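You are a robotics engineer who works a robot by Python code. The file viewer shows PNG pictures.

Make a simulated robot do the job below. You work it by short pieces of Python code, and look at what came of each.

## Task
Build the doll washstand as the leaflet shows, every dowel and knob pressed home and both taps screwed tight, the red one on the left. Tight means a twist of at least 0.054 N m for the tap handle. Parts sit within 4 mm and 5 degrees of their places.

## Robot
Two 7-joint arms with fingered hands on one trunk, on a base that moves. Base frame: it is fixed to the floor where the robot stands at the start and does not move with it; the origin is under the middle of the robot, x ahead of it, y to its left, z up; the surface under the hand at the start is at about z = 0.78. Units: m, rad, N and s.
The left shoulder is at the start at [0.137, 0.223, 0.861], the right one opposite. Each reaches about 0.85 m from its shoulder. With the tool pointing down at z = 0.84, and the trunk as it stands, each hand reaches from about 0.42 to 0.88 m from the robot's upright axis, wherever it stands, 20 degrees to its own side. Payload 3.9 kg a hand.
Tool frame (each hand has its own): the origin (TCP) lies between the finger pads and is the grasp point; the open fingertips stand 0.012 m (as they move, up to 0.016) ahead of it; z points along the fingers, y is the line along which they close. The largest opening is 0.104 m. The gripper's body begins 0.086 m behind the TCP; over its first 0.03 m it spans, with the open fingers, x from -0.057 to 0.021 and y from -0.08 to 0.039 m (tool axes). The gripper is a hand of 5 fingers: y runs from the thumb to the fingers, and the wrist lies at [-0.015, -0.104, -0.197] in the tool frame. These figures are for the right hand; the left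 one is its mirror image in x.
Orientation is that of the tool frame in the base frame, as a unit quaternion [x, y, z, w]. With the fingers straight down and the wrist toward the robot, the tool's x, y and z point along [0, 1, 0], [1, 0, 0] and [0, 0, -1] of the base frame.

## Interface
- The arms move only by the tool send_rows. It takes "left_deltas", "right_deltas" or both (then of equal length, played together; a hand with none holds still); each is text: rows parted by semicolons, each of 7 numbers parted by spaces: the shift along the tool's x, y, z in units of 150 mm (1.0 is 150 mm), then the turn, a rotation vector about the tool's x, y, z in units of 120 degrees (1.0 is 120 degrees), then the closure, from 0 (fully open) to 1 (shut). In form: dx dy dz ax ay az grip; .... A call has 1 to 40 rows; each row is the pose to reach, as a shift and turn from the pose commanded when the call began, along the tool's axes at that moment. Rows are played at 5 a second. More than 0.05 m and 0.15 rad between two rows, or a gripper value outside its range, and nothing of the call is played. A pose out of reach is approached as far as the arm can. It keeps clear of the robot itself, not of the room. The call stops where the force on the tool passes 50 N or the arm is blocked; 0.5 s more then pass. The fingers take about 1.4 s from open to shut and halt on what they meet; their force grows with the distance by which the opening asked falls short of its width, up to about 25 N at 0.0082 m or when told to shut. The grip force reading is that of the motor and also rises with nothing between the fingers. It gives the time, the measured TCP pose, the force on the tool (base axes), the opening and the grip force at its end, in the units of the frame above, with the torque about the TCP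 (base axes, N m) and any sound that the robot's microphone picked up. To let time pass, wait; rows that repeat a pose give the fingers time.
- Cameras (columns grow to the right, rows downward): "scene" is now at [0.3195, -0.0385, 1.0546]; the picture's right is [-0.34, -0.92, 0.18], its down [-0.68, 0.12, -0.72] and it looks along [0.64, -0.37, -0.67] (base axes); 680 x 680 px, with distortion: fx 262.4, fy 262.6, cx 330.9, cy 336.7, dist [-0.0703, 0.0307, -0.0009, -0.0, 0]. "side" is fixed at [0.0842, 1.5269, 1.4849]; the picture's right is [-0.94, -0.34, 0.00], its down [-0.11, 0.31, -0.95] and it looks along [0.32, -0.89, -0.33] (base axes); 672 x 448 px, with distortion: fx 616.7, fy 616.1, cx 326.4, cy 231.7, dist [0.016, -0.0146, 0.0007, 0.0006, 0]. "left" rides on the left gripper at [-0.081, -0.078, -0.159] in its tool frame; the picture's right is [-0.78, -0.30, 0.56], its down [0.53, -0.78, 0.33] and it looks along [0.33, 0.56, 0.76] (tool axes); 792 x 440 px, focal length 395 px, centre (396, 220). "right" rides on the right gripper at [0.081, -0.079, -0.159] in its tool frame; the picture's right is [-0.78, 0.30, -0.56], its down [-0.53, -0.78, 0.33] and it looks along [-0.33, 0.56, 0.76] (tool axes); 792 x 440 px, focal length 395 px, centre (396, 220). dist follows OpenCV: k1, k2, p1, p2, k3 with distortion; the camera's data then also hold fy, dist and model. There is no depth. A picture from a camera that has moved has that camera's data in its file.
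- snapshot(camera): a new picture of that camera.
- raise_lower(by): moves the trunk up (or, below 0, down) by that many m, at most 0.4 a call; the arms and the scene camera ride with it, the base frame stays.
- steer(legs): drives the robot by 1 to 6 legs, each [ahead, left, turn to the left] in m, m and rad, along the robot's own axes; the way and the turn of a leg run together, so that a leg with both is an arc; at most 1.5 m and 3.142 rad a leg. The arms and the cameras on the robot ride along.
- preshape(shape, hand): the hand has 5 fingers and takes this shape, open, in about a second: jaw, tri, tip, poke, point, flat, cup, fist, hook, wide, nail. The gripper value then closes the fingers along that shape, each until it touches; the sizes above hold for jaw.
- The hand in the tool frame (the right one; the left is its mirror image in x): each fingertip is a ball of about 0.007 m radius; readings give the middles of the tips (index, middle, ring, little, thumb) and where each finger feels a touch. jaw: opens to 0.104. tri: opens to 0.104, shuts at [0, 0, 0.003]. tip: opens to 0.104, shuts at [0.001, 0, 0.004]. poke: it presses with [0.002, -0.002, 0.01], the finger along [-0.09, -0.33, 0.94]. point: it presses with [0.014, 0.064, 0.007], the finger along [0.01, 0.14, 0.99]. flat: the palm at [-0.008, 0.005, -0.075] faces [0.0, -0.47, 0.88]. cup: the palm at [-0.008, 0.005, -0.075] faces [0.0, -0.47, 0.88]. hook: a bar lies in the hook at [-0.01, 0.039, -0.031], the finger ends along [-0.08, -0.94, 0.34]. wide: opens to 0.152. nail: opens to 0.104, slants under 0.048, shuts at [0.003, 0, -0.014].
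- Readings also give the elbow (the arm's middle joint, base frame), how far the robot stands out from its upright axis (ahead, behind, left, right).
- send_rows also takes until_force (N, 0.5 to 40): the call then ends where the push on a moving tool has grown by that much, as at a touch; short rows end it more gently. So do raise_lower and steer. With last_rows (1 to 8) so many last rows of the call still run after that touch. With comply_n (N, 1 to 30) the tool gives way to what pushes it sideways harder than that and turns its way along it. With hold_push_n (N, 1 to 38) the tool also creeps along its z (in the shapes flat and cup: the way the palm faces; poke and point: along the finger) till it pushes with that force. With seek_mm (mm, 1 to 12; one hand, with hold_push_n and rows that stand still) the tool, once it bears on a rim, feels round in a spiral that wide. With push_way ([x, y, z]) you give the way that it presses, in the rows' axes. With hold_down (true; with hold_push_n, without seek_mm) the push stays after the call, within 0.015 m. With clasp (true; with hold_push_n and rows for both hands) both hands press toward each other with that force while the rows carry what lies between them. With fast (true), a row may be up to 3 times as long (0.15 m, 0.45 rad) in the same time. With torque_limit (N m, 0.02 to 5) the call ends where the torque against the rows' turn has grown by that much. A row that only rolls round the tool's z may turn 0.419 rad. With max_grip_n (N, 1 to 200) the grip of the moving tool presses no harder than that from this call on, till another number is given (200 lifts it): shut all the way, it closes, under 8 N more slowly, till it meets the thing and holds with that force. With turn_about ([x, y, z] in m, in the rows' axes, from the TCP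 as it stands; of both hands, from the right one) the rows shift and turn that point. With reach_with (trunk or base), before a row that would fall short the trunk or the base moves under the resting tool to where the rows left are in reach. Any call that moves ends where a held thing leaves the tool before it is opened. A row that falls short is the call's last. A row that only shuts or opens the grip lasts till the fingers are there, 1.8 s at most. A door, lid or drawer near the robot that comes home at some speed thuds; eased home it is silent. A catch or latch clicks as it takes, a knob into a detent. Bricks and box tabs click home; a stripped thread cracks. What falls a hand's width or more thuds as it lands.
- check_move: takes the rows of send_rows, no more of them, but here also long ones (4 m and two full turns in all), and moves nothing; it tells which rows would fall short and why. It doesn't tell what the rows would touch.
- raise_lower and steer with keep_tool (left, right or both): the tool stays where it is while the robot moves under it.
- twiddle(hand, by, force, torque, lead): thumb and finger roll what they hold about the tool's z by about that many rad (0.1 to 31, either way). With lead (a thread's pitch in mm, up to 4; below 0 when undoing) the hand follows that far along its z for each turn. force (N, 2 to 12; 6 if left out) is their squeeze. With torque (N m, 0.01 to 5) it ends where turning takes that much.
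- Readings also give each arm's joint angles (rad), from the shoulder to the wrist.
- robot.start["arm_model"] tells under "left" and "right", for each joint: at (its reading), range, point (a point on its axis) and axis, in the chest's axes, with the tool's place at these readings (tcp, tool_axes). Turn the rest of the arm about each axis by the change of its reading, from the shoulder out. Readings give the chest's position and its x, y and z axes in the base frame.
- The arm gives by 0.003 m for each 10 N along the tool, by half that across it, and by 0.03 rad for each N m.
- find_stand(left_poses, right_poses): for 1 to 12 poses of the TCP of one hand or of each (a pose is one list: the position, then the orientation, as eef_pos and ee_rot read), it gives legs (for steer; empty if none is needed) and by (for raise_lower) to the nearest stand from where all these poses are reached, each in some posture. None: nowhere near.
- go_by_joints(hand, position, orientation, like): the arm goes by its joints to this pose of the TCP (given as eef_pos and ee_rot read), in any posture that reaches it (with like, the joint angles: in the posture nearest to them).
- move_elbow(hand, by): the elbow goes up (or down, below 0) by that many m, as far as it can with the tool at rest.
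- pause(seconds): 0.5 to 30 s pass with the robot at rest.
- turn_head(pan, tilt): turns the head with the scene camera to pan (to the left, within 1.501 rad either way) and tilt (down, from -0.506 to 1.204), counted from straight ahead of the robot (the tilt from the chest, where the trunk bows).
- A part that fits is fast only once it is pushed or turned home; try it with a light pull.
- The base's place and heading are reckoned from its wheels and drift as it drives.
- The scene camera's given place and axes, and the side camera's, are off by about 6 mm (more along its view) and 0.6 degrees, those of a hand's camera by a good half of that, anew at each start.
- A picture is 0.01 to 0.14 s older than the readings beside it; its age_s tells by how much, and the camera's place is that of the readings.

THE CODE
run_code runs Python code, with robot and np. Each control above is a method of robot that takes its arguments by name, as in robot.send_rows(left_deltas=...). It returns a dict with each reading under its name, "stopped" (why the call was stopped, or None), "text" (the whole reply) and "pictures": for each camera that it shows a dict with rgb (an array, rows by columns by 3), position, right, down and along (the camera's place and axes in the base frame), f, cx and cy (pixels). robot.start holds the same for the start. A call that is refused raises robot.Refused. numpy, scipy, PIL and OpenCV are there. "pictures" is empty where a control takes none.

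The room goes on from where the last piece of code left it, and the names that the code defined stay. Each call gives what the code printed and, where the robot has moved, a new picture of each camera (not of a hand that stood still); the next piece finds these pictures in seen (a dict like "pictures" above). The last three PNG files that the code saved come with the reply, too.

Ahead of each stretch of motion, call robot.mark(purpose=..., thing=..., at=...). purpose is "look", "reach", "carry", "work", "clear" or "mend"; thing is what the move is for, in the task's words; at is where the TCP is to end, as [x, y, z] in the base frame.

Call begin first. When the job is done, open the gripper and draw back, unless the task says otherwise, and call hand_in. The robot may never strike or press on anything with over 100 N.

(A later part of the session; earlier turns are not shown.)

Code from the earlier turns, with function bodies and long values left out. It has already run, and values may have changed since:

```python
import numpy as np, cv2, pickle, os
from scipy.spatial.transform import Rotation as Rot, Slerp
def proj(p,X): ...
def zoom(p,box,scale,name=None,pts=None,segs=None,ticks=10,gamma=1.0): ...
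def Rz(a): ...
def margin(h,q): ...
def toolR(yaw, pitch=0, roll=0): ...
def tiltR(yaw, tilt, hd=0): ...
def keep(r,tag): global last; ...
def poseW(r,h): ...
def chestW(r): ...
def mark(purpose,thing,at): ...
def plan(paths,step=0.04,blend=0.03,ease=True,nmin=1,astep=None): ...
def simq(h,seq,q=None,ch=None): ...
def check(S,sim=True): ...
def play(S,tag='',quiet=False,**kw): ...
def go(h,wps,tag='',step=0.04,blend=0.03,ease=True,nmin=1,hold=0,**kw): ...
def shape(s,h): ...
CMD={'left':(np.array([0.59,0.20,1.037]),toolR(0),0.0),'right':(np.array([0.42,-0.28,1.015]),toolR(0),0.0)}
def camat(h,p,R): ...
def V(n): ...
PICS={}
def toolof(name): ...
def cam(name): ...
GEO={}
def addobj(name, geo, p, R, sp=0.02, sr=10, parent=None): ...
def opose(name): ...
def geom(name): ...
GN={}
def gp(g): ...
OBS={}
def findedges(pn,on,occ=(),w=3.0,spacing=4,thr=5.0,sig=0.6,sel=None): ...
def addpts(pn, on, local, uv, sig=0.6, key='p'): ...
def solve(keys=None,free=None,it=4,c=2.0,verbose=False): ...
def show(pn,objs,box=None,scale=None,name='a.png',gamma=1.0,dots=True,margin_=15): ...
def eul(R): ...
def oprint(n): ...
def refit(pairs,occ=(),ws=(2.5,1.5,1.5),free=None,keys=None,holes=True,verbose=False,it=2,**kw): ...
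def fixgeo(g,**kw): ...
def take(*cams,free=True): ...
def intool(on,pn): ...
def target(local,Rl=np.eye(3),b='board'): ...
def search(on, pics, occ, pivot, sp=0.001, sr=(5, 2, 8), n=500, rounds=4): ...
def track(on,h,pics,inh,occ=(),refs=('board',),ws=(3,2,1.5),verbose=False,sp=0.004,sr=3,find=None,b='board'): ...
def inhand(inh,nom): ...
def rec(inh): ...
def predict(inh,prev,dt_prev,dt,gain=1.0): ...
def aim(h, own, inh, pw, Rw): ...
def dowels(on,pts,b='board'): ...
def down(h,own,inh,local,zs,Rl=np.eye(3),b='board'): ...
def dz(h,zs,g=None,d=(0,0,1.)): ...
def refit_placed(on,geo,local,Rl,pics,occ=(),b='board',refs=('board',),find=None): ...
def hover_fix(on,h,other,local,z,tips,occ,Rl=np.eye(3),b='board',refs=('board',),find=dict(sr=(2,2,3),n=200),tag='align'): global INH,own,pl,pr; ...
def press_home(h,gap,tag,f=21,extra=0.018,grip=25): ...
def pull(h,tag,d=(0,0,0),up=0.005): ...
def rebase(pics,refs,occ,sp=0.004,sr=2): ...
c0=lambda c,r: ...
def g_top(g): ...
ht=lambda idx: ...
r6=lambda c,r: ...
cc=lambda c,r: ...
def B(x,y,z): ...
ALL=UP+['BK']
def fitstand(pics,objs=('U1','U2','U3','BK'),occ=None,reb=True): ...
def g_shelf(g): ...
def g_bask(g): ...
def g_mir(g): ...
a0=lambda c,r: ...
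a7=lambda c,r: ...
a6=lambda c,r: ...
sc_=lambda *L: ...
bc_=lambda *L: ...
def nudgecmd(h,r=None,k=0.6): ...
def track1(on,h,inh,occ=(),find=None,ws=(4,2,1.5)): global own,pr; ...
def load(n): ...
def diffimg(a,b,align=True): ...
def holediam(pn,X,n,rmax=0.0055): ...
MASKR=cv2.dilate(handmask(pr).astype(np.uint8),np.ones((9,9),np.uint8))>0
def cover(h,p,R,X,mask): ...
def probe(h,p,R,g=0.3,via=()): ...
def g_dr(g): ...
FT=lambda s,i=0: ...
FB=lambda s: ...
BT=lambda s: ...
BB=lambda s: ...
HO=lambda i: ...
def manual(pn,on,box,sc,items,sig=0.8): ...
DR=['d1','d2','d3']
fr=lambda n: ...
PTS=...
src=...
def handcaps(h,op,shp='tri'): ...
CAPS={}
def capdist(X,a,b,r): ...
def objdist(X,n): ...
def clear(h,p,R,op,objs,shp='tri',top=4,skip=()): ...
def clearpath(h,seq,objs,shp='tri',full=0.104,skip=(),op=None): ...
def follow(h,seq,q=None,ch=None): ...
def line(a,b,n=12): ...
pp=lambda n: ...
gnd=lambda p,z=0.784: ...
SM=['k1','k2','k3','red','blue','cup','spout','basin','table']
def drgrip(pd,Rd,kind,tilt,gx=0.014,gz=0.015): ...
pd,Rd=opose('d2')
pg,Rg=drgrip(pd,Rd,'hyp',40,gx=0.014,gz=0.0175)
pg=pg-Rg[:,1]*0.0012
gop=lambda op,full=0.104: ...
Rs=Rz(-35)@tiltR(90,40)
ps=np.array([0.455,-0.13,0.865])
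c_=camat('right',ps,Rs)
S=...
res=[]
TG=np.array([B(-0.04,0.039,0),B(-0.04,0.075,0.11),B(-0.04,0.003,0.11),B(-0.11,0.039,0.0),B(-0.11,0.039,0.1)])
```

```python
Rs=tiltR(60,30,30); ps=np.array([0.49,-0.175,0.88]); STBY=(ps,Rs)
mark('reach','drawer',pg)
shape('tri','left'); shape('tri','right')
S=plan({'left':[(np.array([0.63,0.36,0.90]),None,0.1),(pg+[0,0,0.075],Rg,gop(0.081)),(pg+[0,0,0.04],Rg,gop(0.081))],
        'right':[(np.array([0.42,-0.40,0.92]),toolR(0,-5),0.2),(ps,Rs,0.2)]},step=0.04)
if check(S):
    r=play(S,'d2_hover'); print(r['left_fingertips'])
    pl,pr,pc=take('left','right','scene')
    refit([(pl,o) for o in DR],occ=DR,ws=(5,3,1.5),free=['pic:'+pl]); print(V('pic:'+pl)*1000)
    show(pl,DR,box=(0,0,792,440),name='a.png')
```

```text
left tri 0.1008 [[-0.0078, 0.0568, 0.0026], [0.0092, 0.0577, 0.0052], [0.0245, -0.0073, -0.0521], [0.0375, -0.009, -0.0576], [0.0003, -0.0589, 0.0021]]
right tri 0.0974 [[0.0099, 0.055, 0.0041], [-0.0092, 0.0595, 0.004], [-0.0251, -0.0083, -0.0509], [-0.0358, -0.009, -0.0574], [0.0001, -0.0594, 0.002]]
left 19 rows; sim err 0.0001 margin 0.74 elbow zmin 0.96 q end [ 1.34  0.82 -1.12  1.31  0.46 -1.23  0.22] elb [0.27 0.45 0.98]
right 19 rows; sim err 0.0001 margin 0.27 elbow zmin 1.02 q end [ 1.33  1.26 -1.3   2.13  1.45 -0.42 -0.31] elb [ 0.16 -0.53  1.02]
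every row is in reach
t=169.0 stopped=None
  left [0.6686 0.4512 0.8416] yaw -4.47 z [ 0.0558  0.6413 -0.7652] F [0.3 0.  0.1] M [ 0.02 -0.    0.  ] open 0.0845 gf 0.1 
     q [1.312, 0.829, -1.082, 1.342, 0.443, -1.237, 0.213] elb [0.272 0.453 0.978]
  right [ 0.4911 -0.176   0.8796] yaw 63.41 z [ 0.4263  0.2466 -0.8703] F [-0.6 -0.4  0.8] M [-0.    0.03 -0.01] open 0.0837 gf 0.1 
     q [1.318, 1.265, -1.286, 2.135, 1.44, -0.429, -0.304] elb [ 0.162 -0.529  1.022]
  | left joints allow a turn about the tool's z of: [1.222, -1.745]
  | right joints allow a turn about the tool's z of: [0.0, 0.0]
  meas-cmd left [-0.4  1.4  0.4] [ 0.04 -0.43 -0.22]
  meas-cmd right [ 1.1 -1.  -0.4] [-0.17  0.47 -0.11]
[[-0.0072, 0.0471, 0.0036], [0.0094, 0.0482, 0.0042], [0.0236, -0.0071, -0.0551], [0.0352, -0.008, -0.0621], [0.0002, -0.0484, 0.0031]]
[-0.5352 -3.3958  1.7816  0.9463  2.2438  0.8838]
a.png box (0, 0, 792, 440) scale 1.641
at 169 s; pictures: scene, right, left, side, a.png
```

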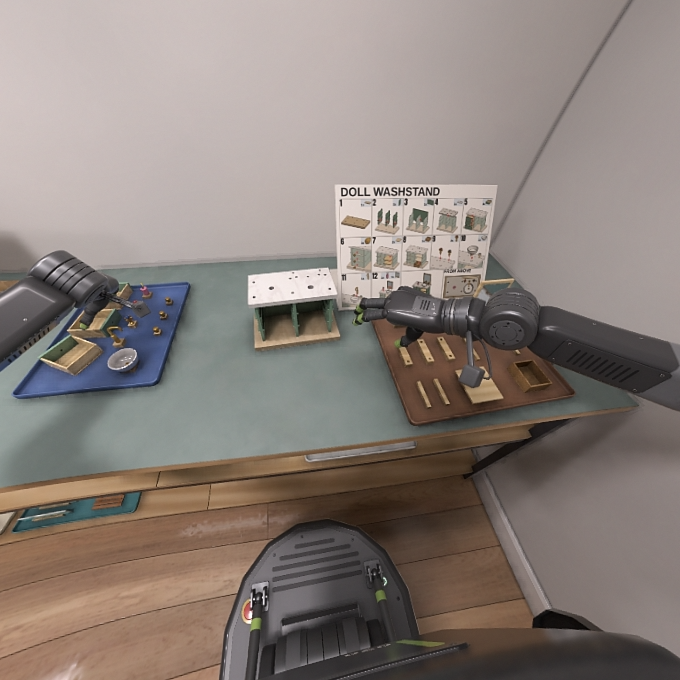

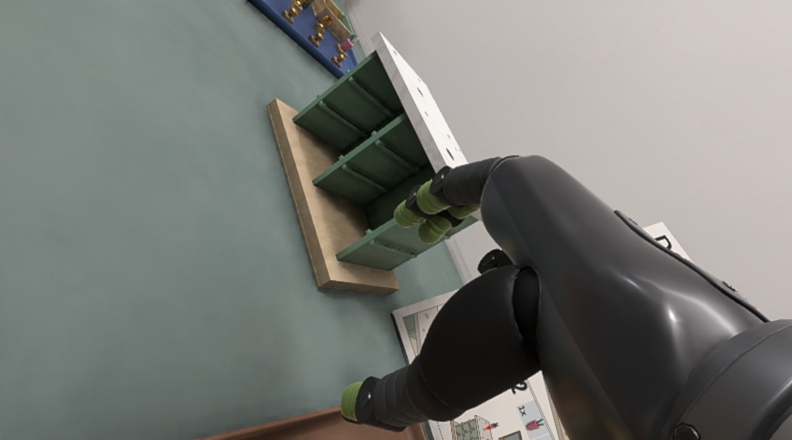

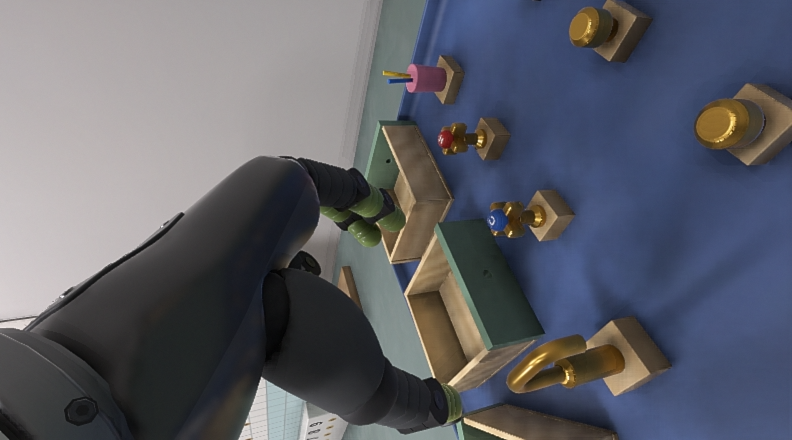

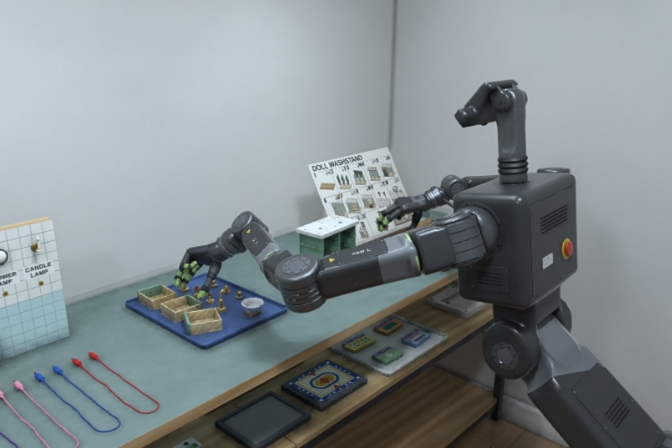

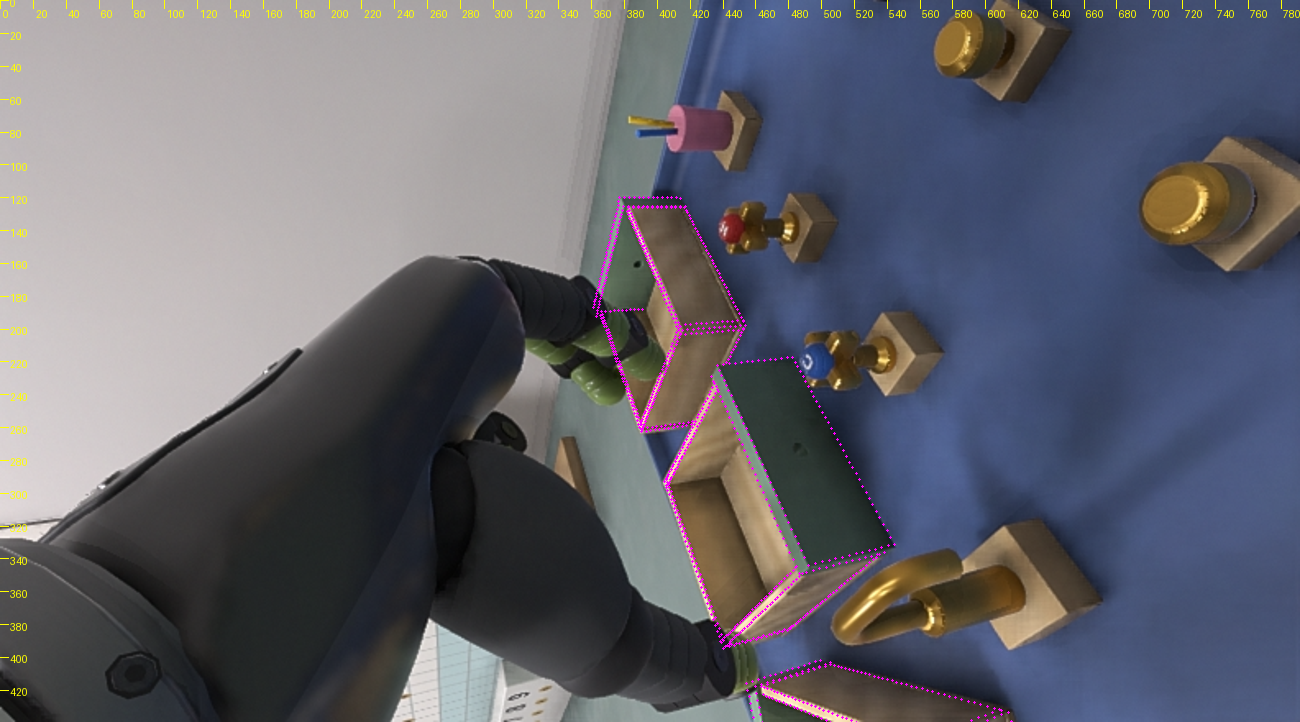

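```python
LD=pl
for n,uv in {'red':(446,139),'blue':(497,219.5),'cuptop':(412,78),'brushY':(384,73),'brushB':(389,81),'redbase':(481,139),'bluebase':(537,216.5)}.items(): addpts(pl,'p_'+n,[[0,0,0]],[uv],1.2)
for w in (2,1.5):
    for o in DR:
        for p_ in (pl,pc): findedges(p_,o,DR,w=w,spacing=4,sig=0.8,sel=None)
    OBS.pop((pc,'d1','e'),None); OBS.pop((pc,'d2','e'),None)
    solve([k for k in OBS if k[1] in DR or k[1].startswith('p_')],free=fr,it=3)
print(gp('dr'),V('pic:'+pl)*1000); [oprint(n) for n in DR]
for n in PTS: print(n,np.round(opose('p_'+n)[0]*1000,1),end='; ')
print(intool('d2',pl)[0]*1000)
show(pl,DR,box=(350,180,600,440),name='a.png',gamma=0.7)
zoom(cam(pl),(550,0,792,180),5.5,'b.png',gamma=0.8)
zoom(cam(pl),(370,50,590,250),5.5,'c.png',gamma=0.8)
```

```text
{'w': 70.05, 'L': 78.59, 'H': 26.44, 't': 2.98, 'wf': 70.01, 'Hf': 28.79, 'tf': 6.06, 'zf': -0.0, 'hz': 15.24} [ 0.0403 -1.3075  0.9673 -1.3928 -0.4241  0.4394]
d1 [815.7 477.4 783.8] rpy [  0.    -0.01 175.51] sd [0.93 0.85 0.34] [0.05 0.05 0.17]
d2 [669.2 437.5 783.9] rpy [ 0.01 -0.   85.6 ] sd [0.67 0.75 0.32] [0.05 0.05 0.14]
d3 [594.5 521.3 783.7] rpy [   0.01    0.   -118.06] sd [0.62 0.87 0.33] [0.05 0.05 0.14]
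k1 [740.7 322.9 799.6]; k2 [686.2 323.3 799.7]; k3 [631.2 323.9 799.7]; red [721.9 393.  814. ]; blue [666.8 393.4 814.5]; redbase [721.3 393.3 793.4]; bluebase [666.9 394.2 792.9]; cuptop [781.  392.6 810.8]; brushY [786.5 392.9 826.3]; brushB [776.4 392.1 826.2]; spcyl [606.7 403.5 816.3]; spbend [607.8 402.2 838.4]; spbend2 [607.  378.1 839.9]; spnoz [606.6 377.5 828.2]; drain [536.4 358.7 797.7]; [-46.5654   0.5123  37.1954]
a.png box (350, 180, 600, 440) scale 3.846
at 169 s; pictures: a.png, b.png, c.png
```

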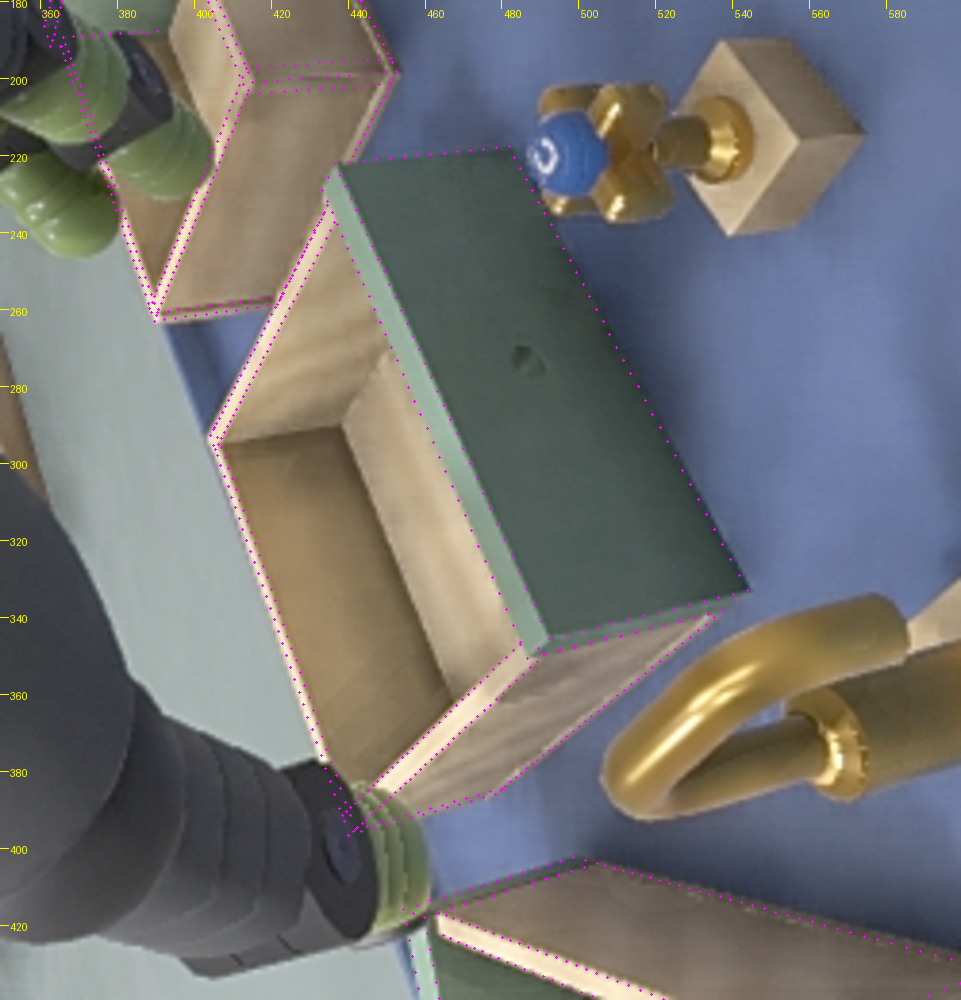

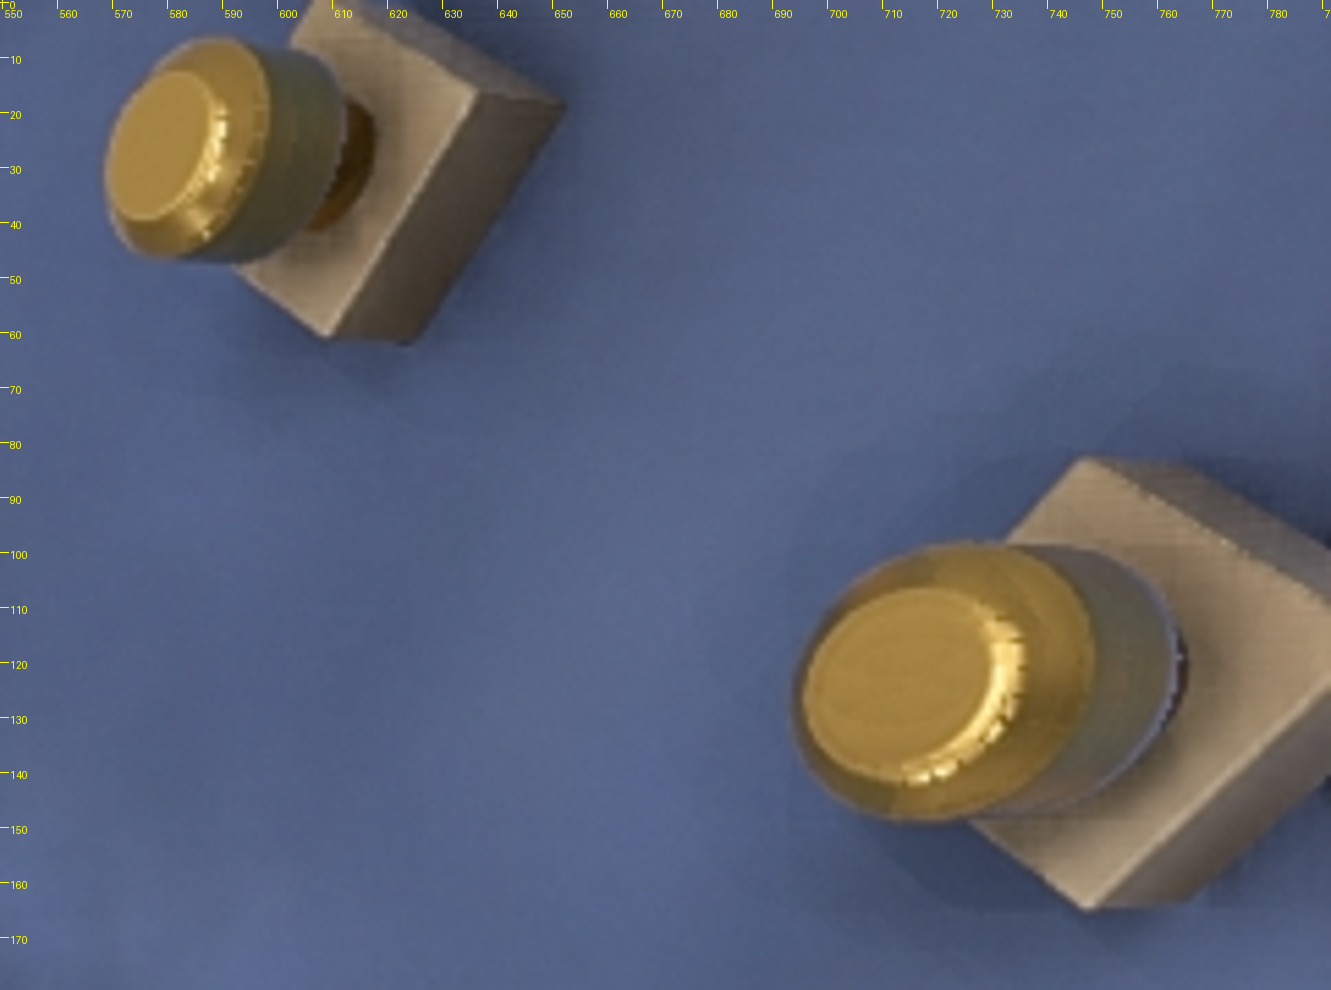

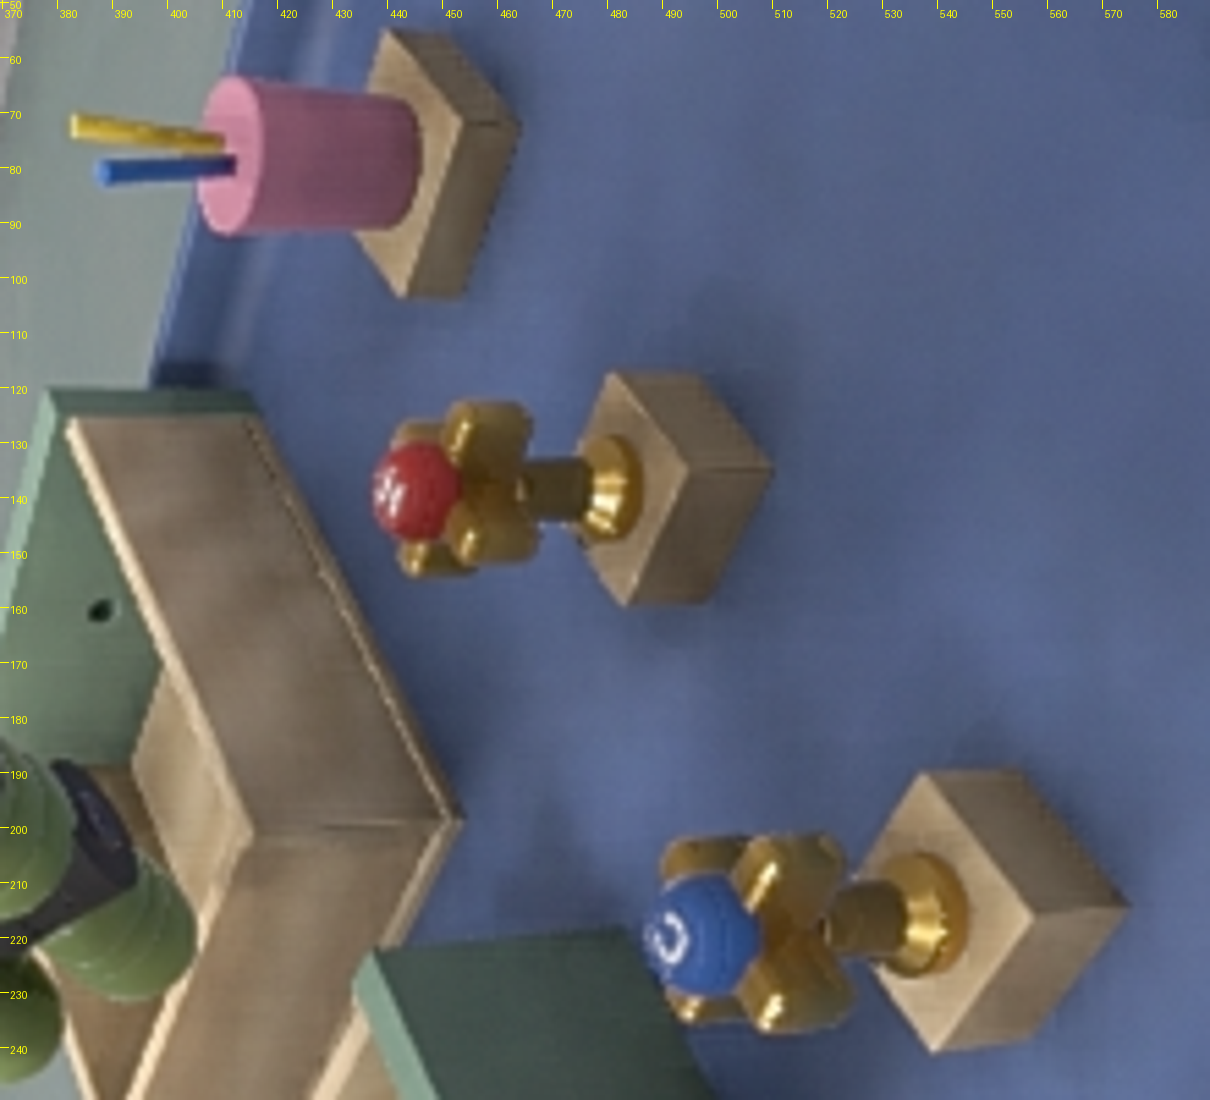

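```python
fixgeo('dr',**{k:v for k,v in gp('dr').items()})
def setcaps():
    for k in ('k1','k2','k3'): CAPS[k]=[(gnd(pp(k)),pp(k),0.0075)]
    for k in ('red','blue'): CAPS[k]=[(gnd(pp(k)),pp(k)-[0,0,0.003],0.009)]
    CAPS['cup']=[(gnd(pp('cuptop')),pp('cuptop'),0.009),(pp('cuptop'),pp('brushY'),0.002),(pp('cuptop'),pp('brushB'),0.002)]
    CAPS['spout']=[(gnd(pp('spcyl')),pp('spcyl'),0.006),(pp('spcyl'),pp('spbend'),0.003),(pp('spbend'),pp('spbend2'),0.003),(pp('spbend2'),pp('spnoz'),0.003)]
setcaps()
def tocmd(h,own,p,R):
    tp,tR=toolof(own); cp,cR,_=CMD[h]; return p+(cp-tp),(R@tR.T)@cR
pg,Rg=drgrip(*opose('d2'),'hyp',40,gx=0.014,gz=0.018); pg=pg+Rg[:,1]*0.0003
print(clear('left',pg,Rg,0.0845,SM+DR,top=6))
pc_,Rc_=tocmd('left',pl,pg,Rg)
r=go('left',[(pc_,Rc_,None)],'d2_down',step=0.012,until_force=3)
if r['stopped'] is None:
    r=play({'left':[(pc_,Rc_,0.55)]},'d2_grip',max_grip_n=8); print(r['left_fingertips'])
    pl=take('left'); 
    for k in [k for k in OBS if k[1]=='h']: del OBS[k]
    addobj('h','dr',*opose('d2'),0.004,3); refit([(pl,'h')],occ=['h'],ws=(6,3,1.5),free=['obj:h']); oprint('h'); INH=intool('h',pl); print(INH[0]*1000,eul(INH[1]))
    show(pl,['h'],name='a.png',gamma=0.7)
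```

```text
[(2.8, 'table', 'i1'), (2.9, 'd2', 'thumb2'), (4.1, 'd1', 'm2'), (7.0, 'spout', 'thumb3'), (10.4, 'd3', 'thumb'), (12.2, 'red', 'i3')]
t=171.0 stopped=None
  left [0.6716 0.4534 0.8017] yaw -4.49 z [ 0.054   0.6386 -0.7677] F [-0.5  0.   0.3] M [ 0.01 -0.04  0.02] open 0.0845 gf 0.2 
     q [1.248, 0.808, -1.089, 1.29, 0.396, -1.164, 0.253] elb [0.271 0.446 0.963]
  | left joints allow a turn about the tool's z of: [1.222, -1.745]
  meas-cmd left [1.3 1.6 0.9] [-0.3  -0.58 -0.16]
t=172.3 stopped=None
  left [0.6717 0.4537 0.8022] yaw -4.43 z [ 0.0549  0.6375 -0.7685] F [0.1 0.1 0.3] M [-0.01 -0.    0.  ] open 0.0674 gf 7.9 
     q [1.25, 0.808, -1.089, 1.29, 0.396, -1.164, 0.253] elb [0.271 0.446 0.963]
  | left_mean force: [-0.22, 0.31, 0.17]
  | left_touch: [[-0.009, 0.0337, 0.0037], [0.0091, 0.0341, 0.0028], -, -, [-0.0001, -0.0365, 0.0034]]
  | right_mean force: [0.01, -0.09, -0.19]
  | left joints allow a turn about the tool's z of: [1.222, -1.745]
  meas-cmd left [1.4 1.9 1.4] [-0.38 -0.7  -0.1 ]
[[-0.0086, 0.0388, 0.0039], [0.0086, 0.0385, 0.0036], [0.0235, -0.007, -0.06], [0.0362, -0.0071, -0.0664], [-0.0001, -0.0417, 0.0034]]
h [670.7 440.2 782.9] rpy [ 0.66 -1.44 88.28] sd [0.7  0.54 0.21] [0.61 0.51 0.94]
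[-21.4965   0.0253   6.3054] [-177.    -38.42   -3.39]
a.png box (332, 211, 487, 437) scale 4.425
at 172 s; pictures: scene, left, side, a.png
```

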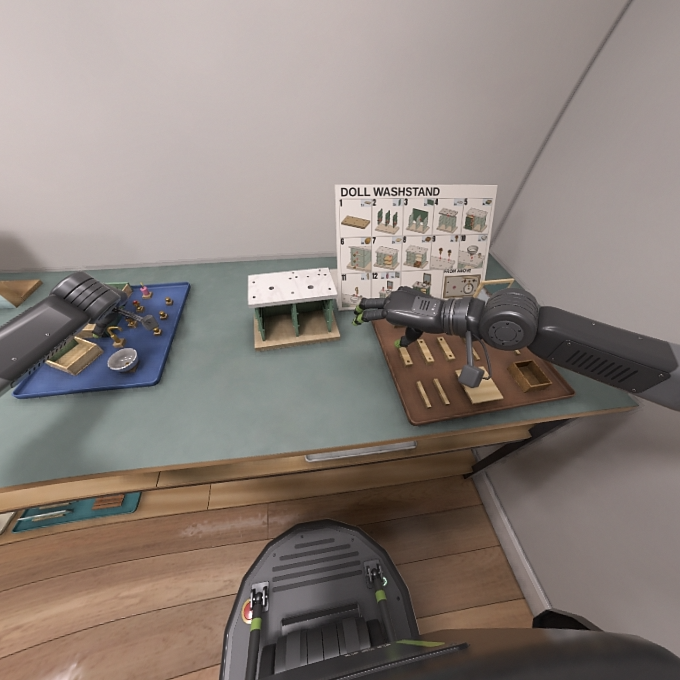

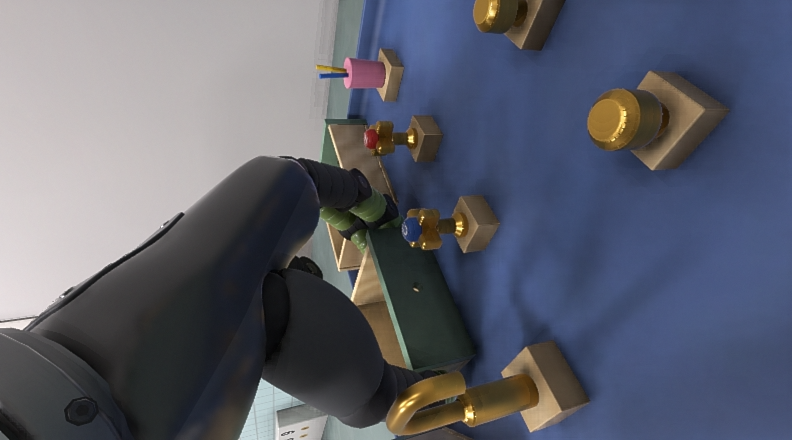

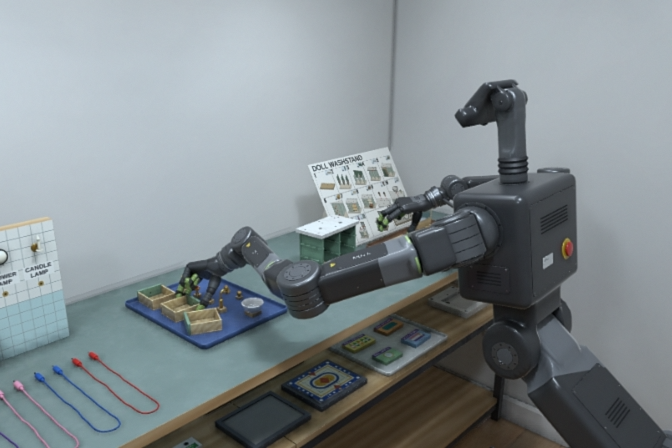

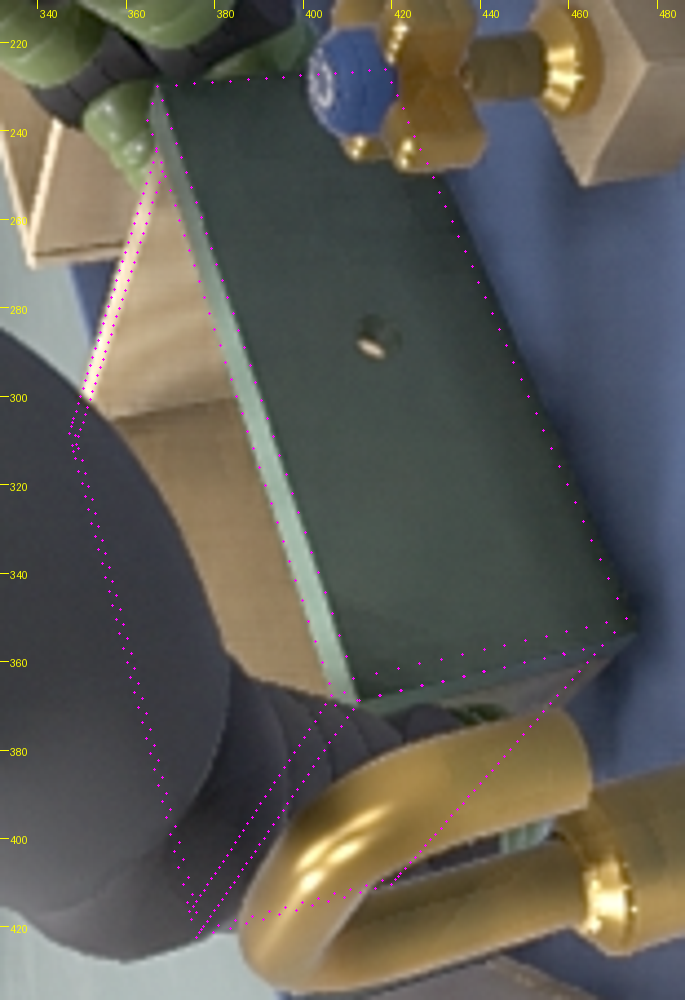

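```python
src='''
def handspheres(pn):
    d=PICS[pn]; out=[]
    for h,(p,R,op,shp) in d.get('hands',{}).items():
        if h==d['cam']: p,R=toolof(pn)
        P_,r,nm=handcaps(h,op,shp); ok=~np.isin(nm,['cam','camarm','wrist']) if h==d['cam'] else np.ones(len(r),bool)
        out.append(np.c_[P_[ok]@R.T+p,r[ok]])
    return np.concatenate(out)
def behindhand(pn,X,m=0.002):
    S_=handspheres(pn); c=cam(pn)['position']; D=X-c; L=np.linalg.norm(D,axis=1); D=D/L[:,None]
    t=(S_[:,:3]-c)@D.T; t=np.clip(t,0,L[None]); d2=((S_[:,:3]-c)**2).sum(1)[:,None]-2*t*((S_[:,:3]-c)@D.T)+t*t
    return (d2<((S_[:,3]*1.12+m)**2)[:,None]).any(0)
if '_findedges0' not in globals(): _findedges0=findedges; _take0=take
def findedges(pn,on,occ=(),w=3.0,spacing=4,thr=5.0,sig=0.6,sel=None):
    d=PICS[pn]
    if 'hands' not in d: return _findedges0(pn,on,occ,w,spacing,thr,sig,sel)
    p,R=opose(on); caps=[o for o in occ if o in CAPS]; occ=[o for o in occ if o not in CAPS]
    def sel2(x):
        X=x@R.T+p; ok=~behindhand(pn,X)
        if sel is not None: ok&=sel(x)
        c=cam(pn)['position']
        for o in caps:
            for t in np.linspace(0.02,0.7,60): ok&=objdist(X+(c-X)*t,o)>0.002
        return ok
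    return _findedges0(pn,on,occ,w,spacing,thr,sig,sel2)
def take(*cams,free=True):
    out=_take0(*cams,free=free)
    for n in ([out] if isinstance(out,str) else out):
        d=PICS[n]; d['hands']={}
        for h in ('left','right'):
            f=np.array(last[h+'_fingertips']); d['hands'][h]=(*poseW(last,h),max(0,f[0,1]-f[4,1]-0.014),last[h+'_shape'])
        d['mask']=np.zeros(d['rgb'].shape[:2],bool)
    return out
'''
open('lib8.py','w').write(src); exec(src)
INH=intool('d2',pl); print(INH[0]*1000,eul(INH[1]))
own=pl
def drloc(depth,z): return [-0.040-0.0786+depth,0.039,z]
tp,tR=aim('left',own,INH,*target(drloc(-0.012,0.005)))
p0,R0,g0=CMD['left']
mark('carry','drawer',aim('left',own,INH,*target(drloc(0.044,0.001)))[0])
S=plan({'left':[(p0+[0,0,0.085],None,None),(np.array([0.50,0.24,0.885]),Rz(-50)@R0,None),(tp+[-0.015,0.02,0.02],tR,None),(tp,tR,None)]},step=0.035,blend=0.03)
print(clearpath('left',S['left'],['d1','d3']+SM+ALL+['board'],op=0.07))
def heldpath(seq,inh,geo,objs):
    g=GEO[geo](dict(zip(GN[geo],V('geo:'+geo)))); C=[]
    for lo,hi in g.get('boxes',[]):
        C.append(np.array(np.meshgrid(*[np.linspace(a,b,max(2,int((b-a)/0.006)+1)) for a,b in zip(lo,hi)])).reshape(3,-1).T)
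    for a,b,r_ in g.get('cyls',[]): C.append(np.linspace(a,b,4))
    C=np.concatenate(C); out=[]
    for i,(p,R,_) in enumerate(seq):
        X=(C@inh[1].T+inh[0])@R.T+p; out.append(min((round(float(objdist(X,o).min())*1000,1),o,i) for o in objs))
    return sorted(out)[:4]
print(heldpath(S['left'],INH,'dr',['d1','d3']+SM+ALL+['board']))
if check(S):
    r=play(S,'d2_carry')
    pl,pr=take('left','right'); own=pl
    INH=track('h','left',[pl,pr],INH,occ=ALL,refs=('board','U3','U2','U1','TOP'),find=dict(sr=(2,3,2),n=150)); print(INH[0]*1000,eul(INH[1]))
    show(pl,ALL+['h'],name='a.png',gamma=0.7); show(pr,ALL+['h'],name='b.png',gamma=0.7)
```

```text
[-23.0847  -1.2404   3.7585] [-179.85  -39.91    0.03]
[(13.5, 'spout', 'thumb3', 0), (16.0, 'table', 'i1', 19), (21.5, 'table', 'i1', 18)]
[(4.2, 'board', 19), (9.8, 'board', 18), (12.6, 'd3', 0), (15.2, 'U3', 15)]
left 20 rows; sim err 0.0001 margin 0.21 elbow zmin 0.93 q end [ 1.19  0.65 -1.26  2.11  0.67 -0.99 -0.29] elb [0.29 0.4  0.93]
every row is in reach
t=177.4 stopped=None
  left [0.493  0.0189 0.8156] yaw -87.02 z [ 0.6494  0.0394 -0.7594] F [-0.5 -0.9 -0.3] M [ 0.    0.02 -0.02] open 0.0674 gf 7.9 
     q [1.192, 0.66, -1.271, 2.122, 0.658, -0.984, -0.278] elb [0.287 0.408 0.931]
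  | left_touch: [[-0.0072, 0.0342, 0.0049], [0.0085, 0.0342, 0.0052], -, -, [0.0006, -0.0355, 0.003]]
  | left joints allow a turn about the tool's z of: [4.014, -2.269]
  meas-cmd left [ 1.6 -0.8  0.3] [ 0.11 -0.49 -0.22]
L108 155 med 0.32 >1: 8; R109 37 med 0.18 >1: 3; 
h in board [-132.15   38.23    4.29] rpy [-0.6   1.41 -0.35] sd [0.23 0.28 0.22] [0.18 0.18 0.23]
[-23.5081  -1.6885   2.8376] [179.04 -41.93   0.38]
a.png box (178, 197, 490, 440) scale 4.115
b.png box (199, 13, 514, 285) scale 3.676
at 177 s; pictures: scene, left, side, a.png, b.png
```

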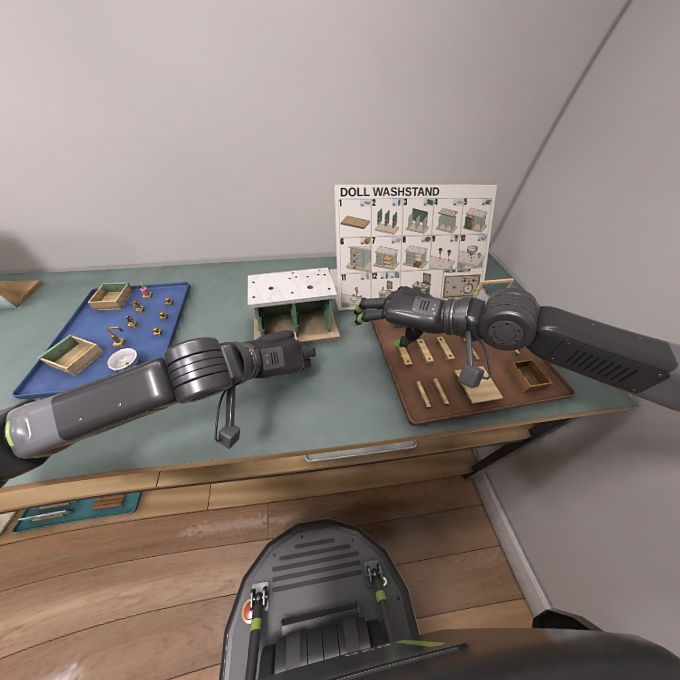

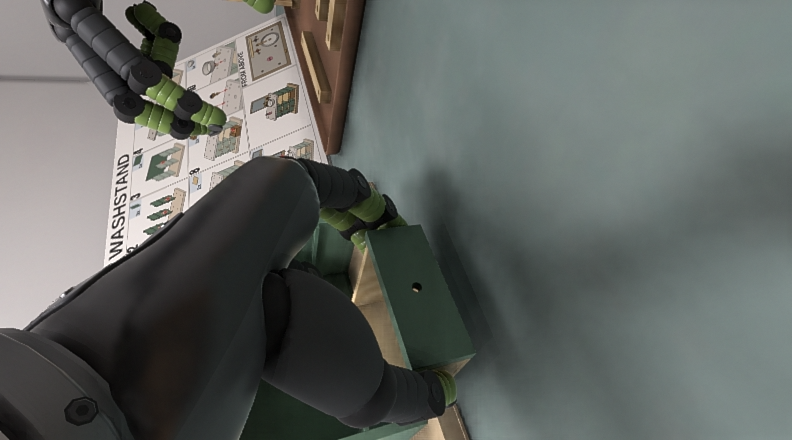

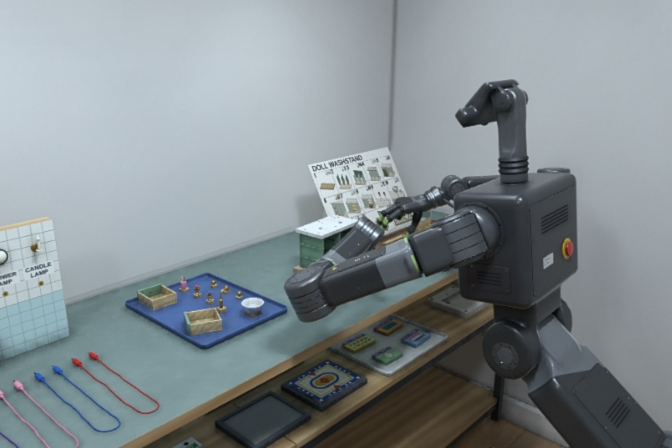

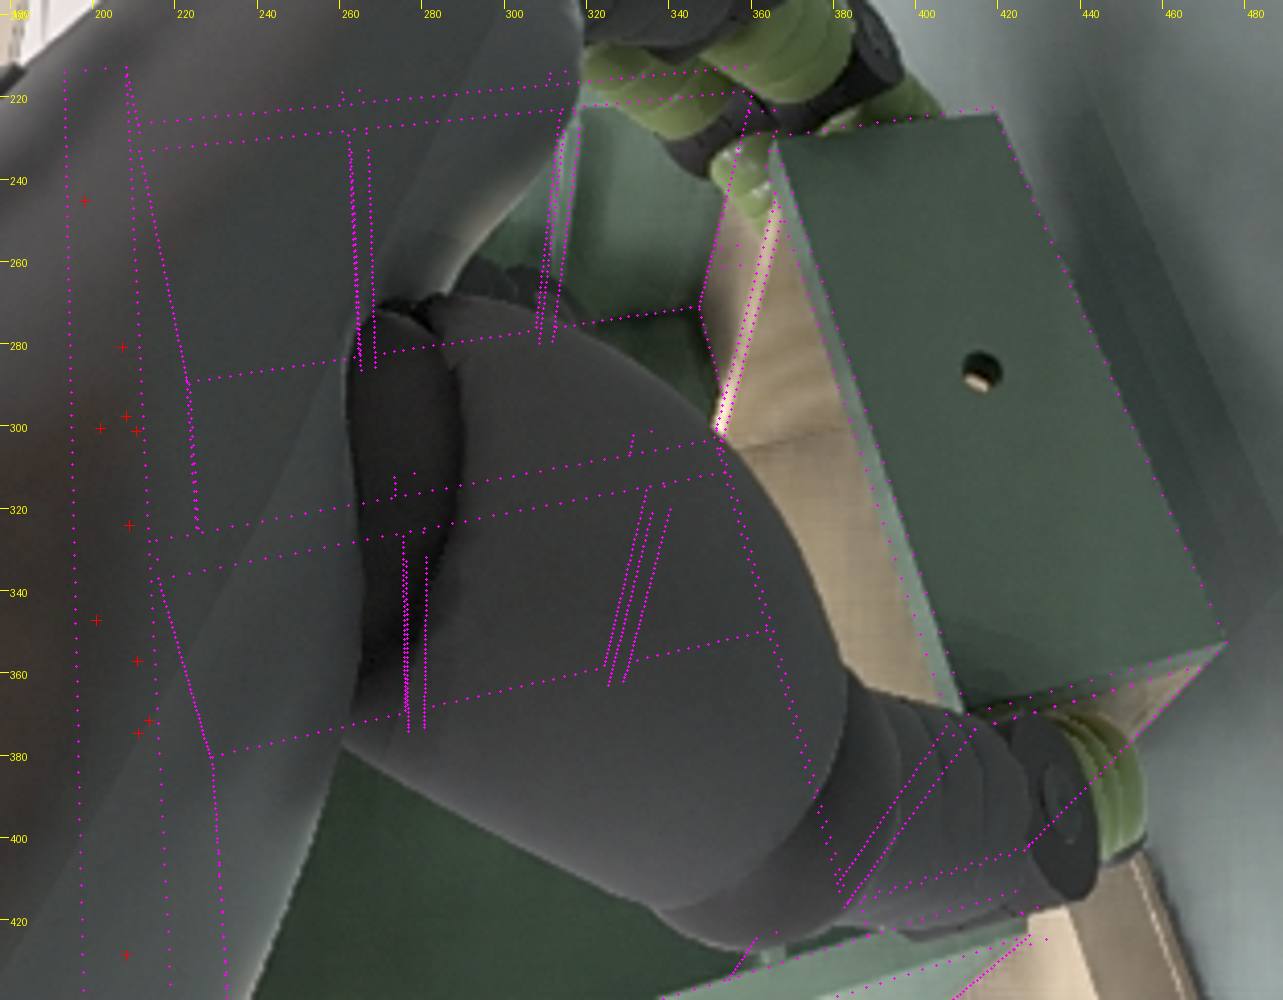

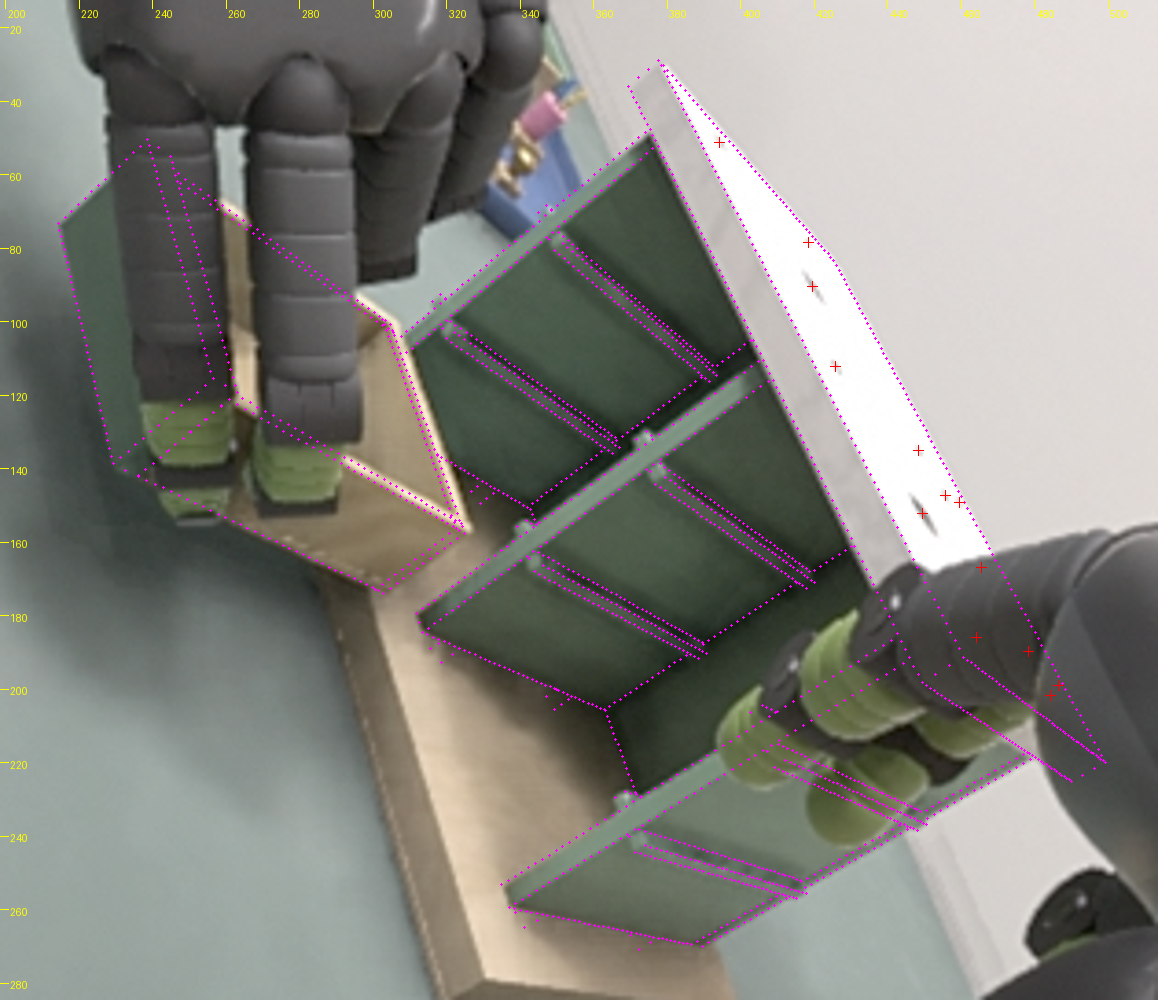

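```python
def slide(h,own,inh,locs,Rl=np.eye(3)):
    return {h:[(*aim(h,own,inh,*target(l,Rl)),CMD[h][2]) for l in locs]}
locs=[drloc(-0.008,0.0035),drloc(-0.004,0.003),drloc(0.0,0.003),drloc(0.005,0.003),drloc(0.012,0.003),drloc(0.02,0.0028),drloc(0.028,0.0022),drloc(0.036,0.0016),drloc(0.042,0.001),drloc(0.045,0.0008)]
S=slide('left',own,INH,locs); print(clearpath('left',S['left'],ALL+['board'],op=0.067))
r=play(S,'d2_in',until_force=3)
pl,pr=take('left','right'); own=pl
INH=track('h','left',[pl,pr],INH,occ=ALL,refs=('board','U3','U2','U1','TOP')); print(INH[0]*1000,eul(INH[1]))
show(pr,ALL+['h'],name='b.png',gamma=0.7)
```

```text
[(1.4, 'U2', 'm1', 9), (4.4, 'U2', 'm1', 8), (10.4, 'U2', 'm1', 7)]
t=180.4 stopped=None
  left [0.5484 0.0236 0.8137] yaw -86.50 z [ 0.6628  0.0489 -0.7472] F [-0.6 -0.2 -0.5] M [-0.03  0.03 -0.03] open 0.0642 gf 7.7 
     q [1.241, 0.62, -1.272, 1.923, 0.752, -0.881, -0.408] elb [0.301 0.397 0.939]
  | left_touch: [[-0.0088, 0.0352, 0.0045], [0.0087, 0.0332, 0.0035], -, -, [-0.001, -0.0358, 0.0028]]
  | left joints allow a turn about the tool's z of: [3.665, -2.094]
  meas-cmd left [-0.9  0.1  1.5] [-0.27 -0.17 -0.06]
L110 163 med 0.35 >1: 16; R111 27 med 0.70 >1: 6; 
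h in board [-76.98  38.91   2.21] rpy [-0.29  0.8   0.7 ] sd [0.2  0.11 0.12] [0.16 0.22 0.26]
[-24.4953  -1.4039   1.8778] [179.37 -42.26  -0.28]
b.png box (250, 13, 514, 285) scale 3.676
at 180 s; pictures: scene, left, side, b.png
```

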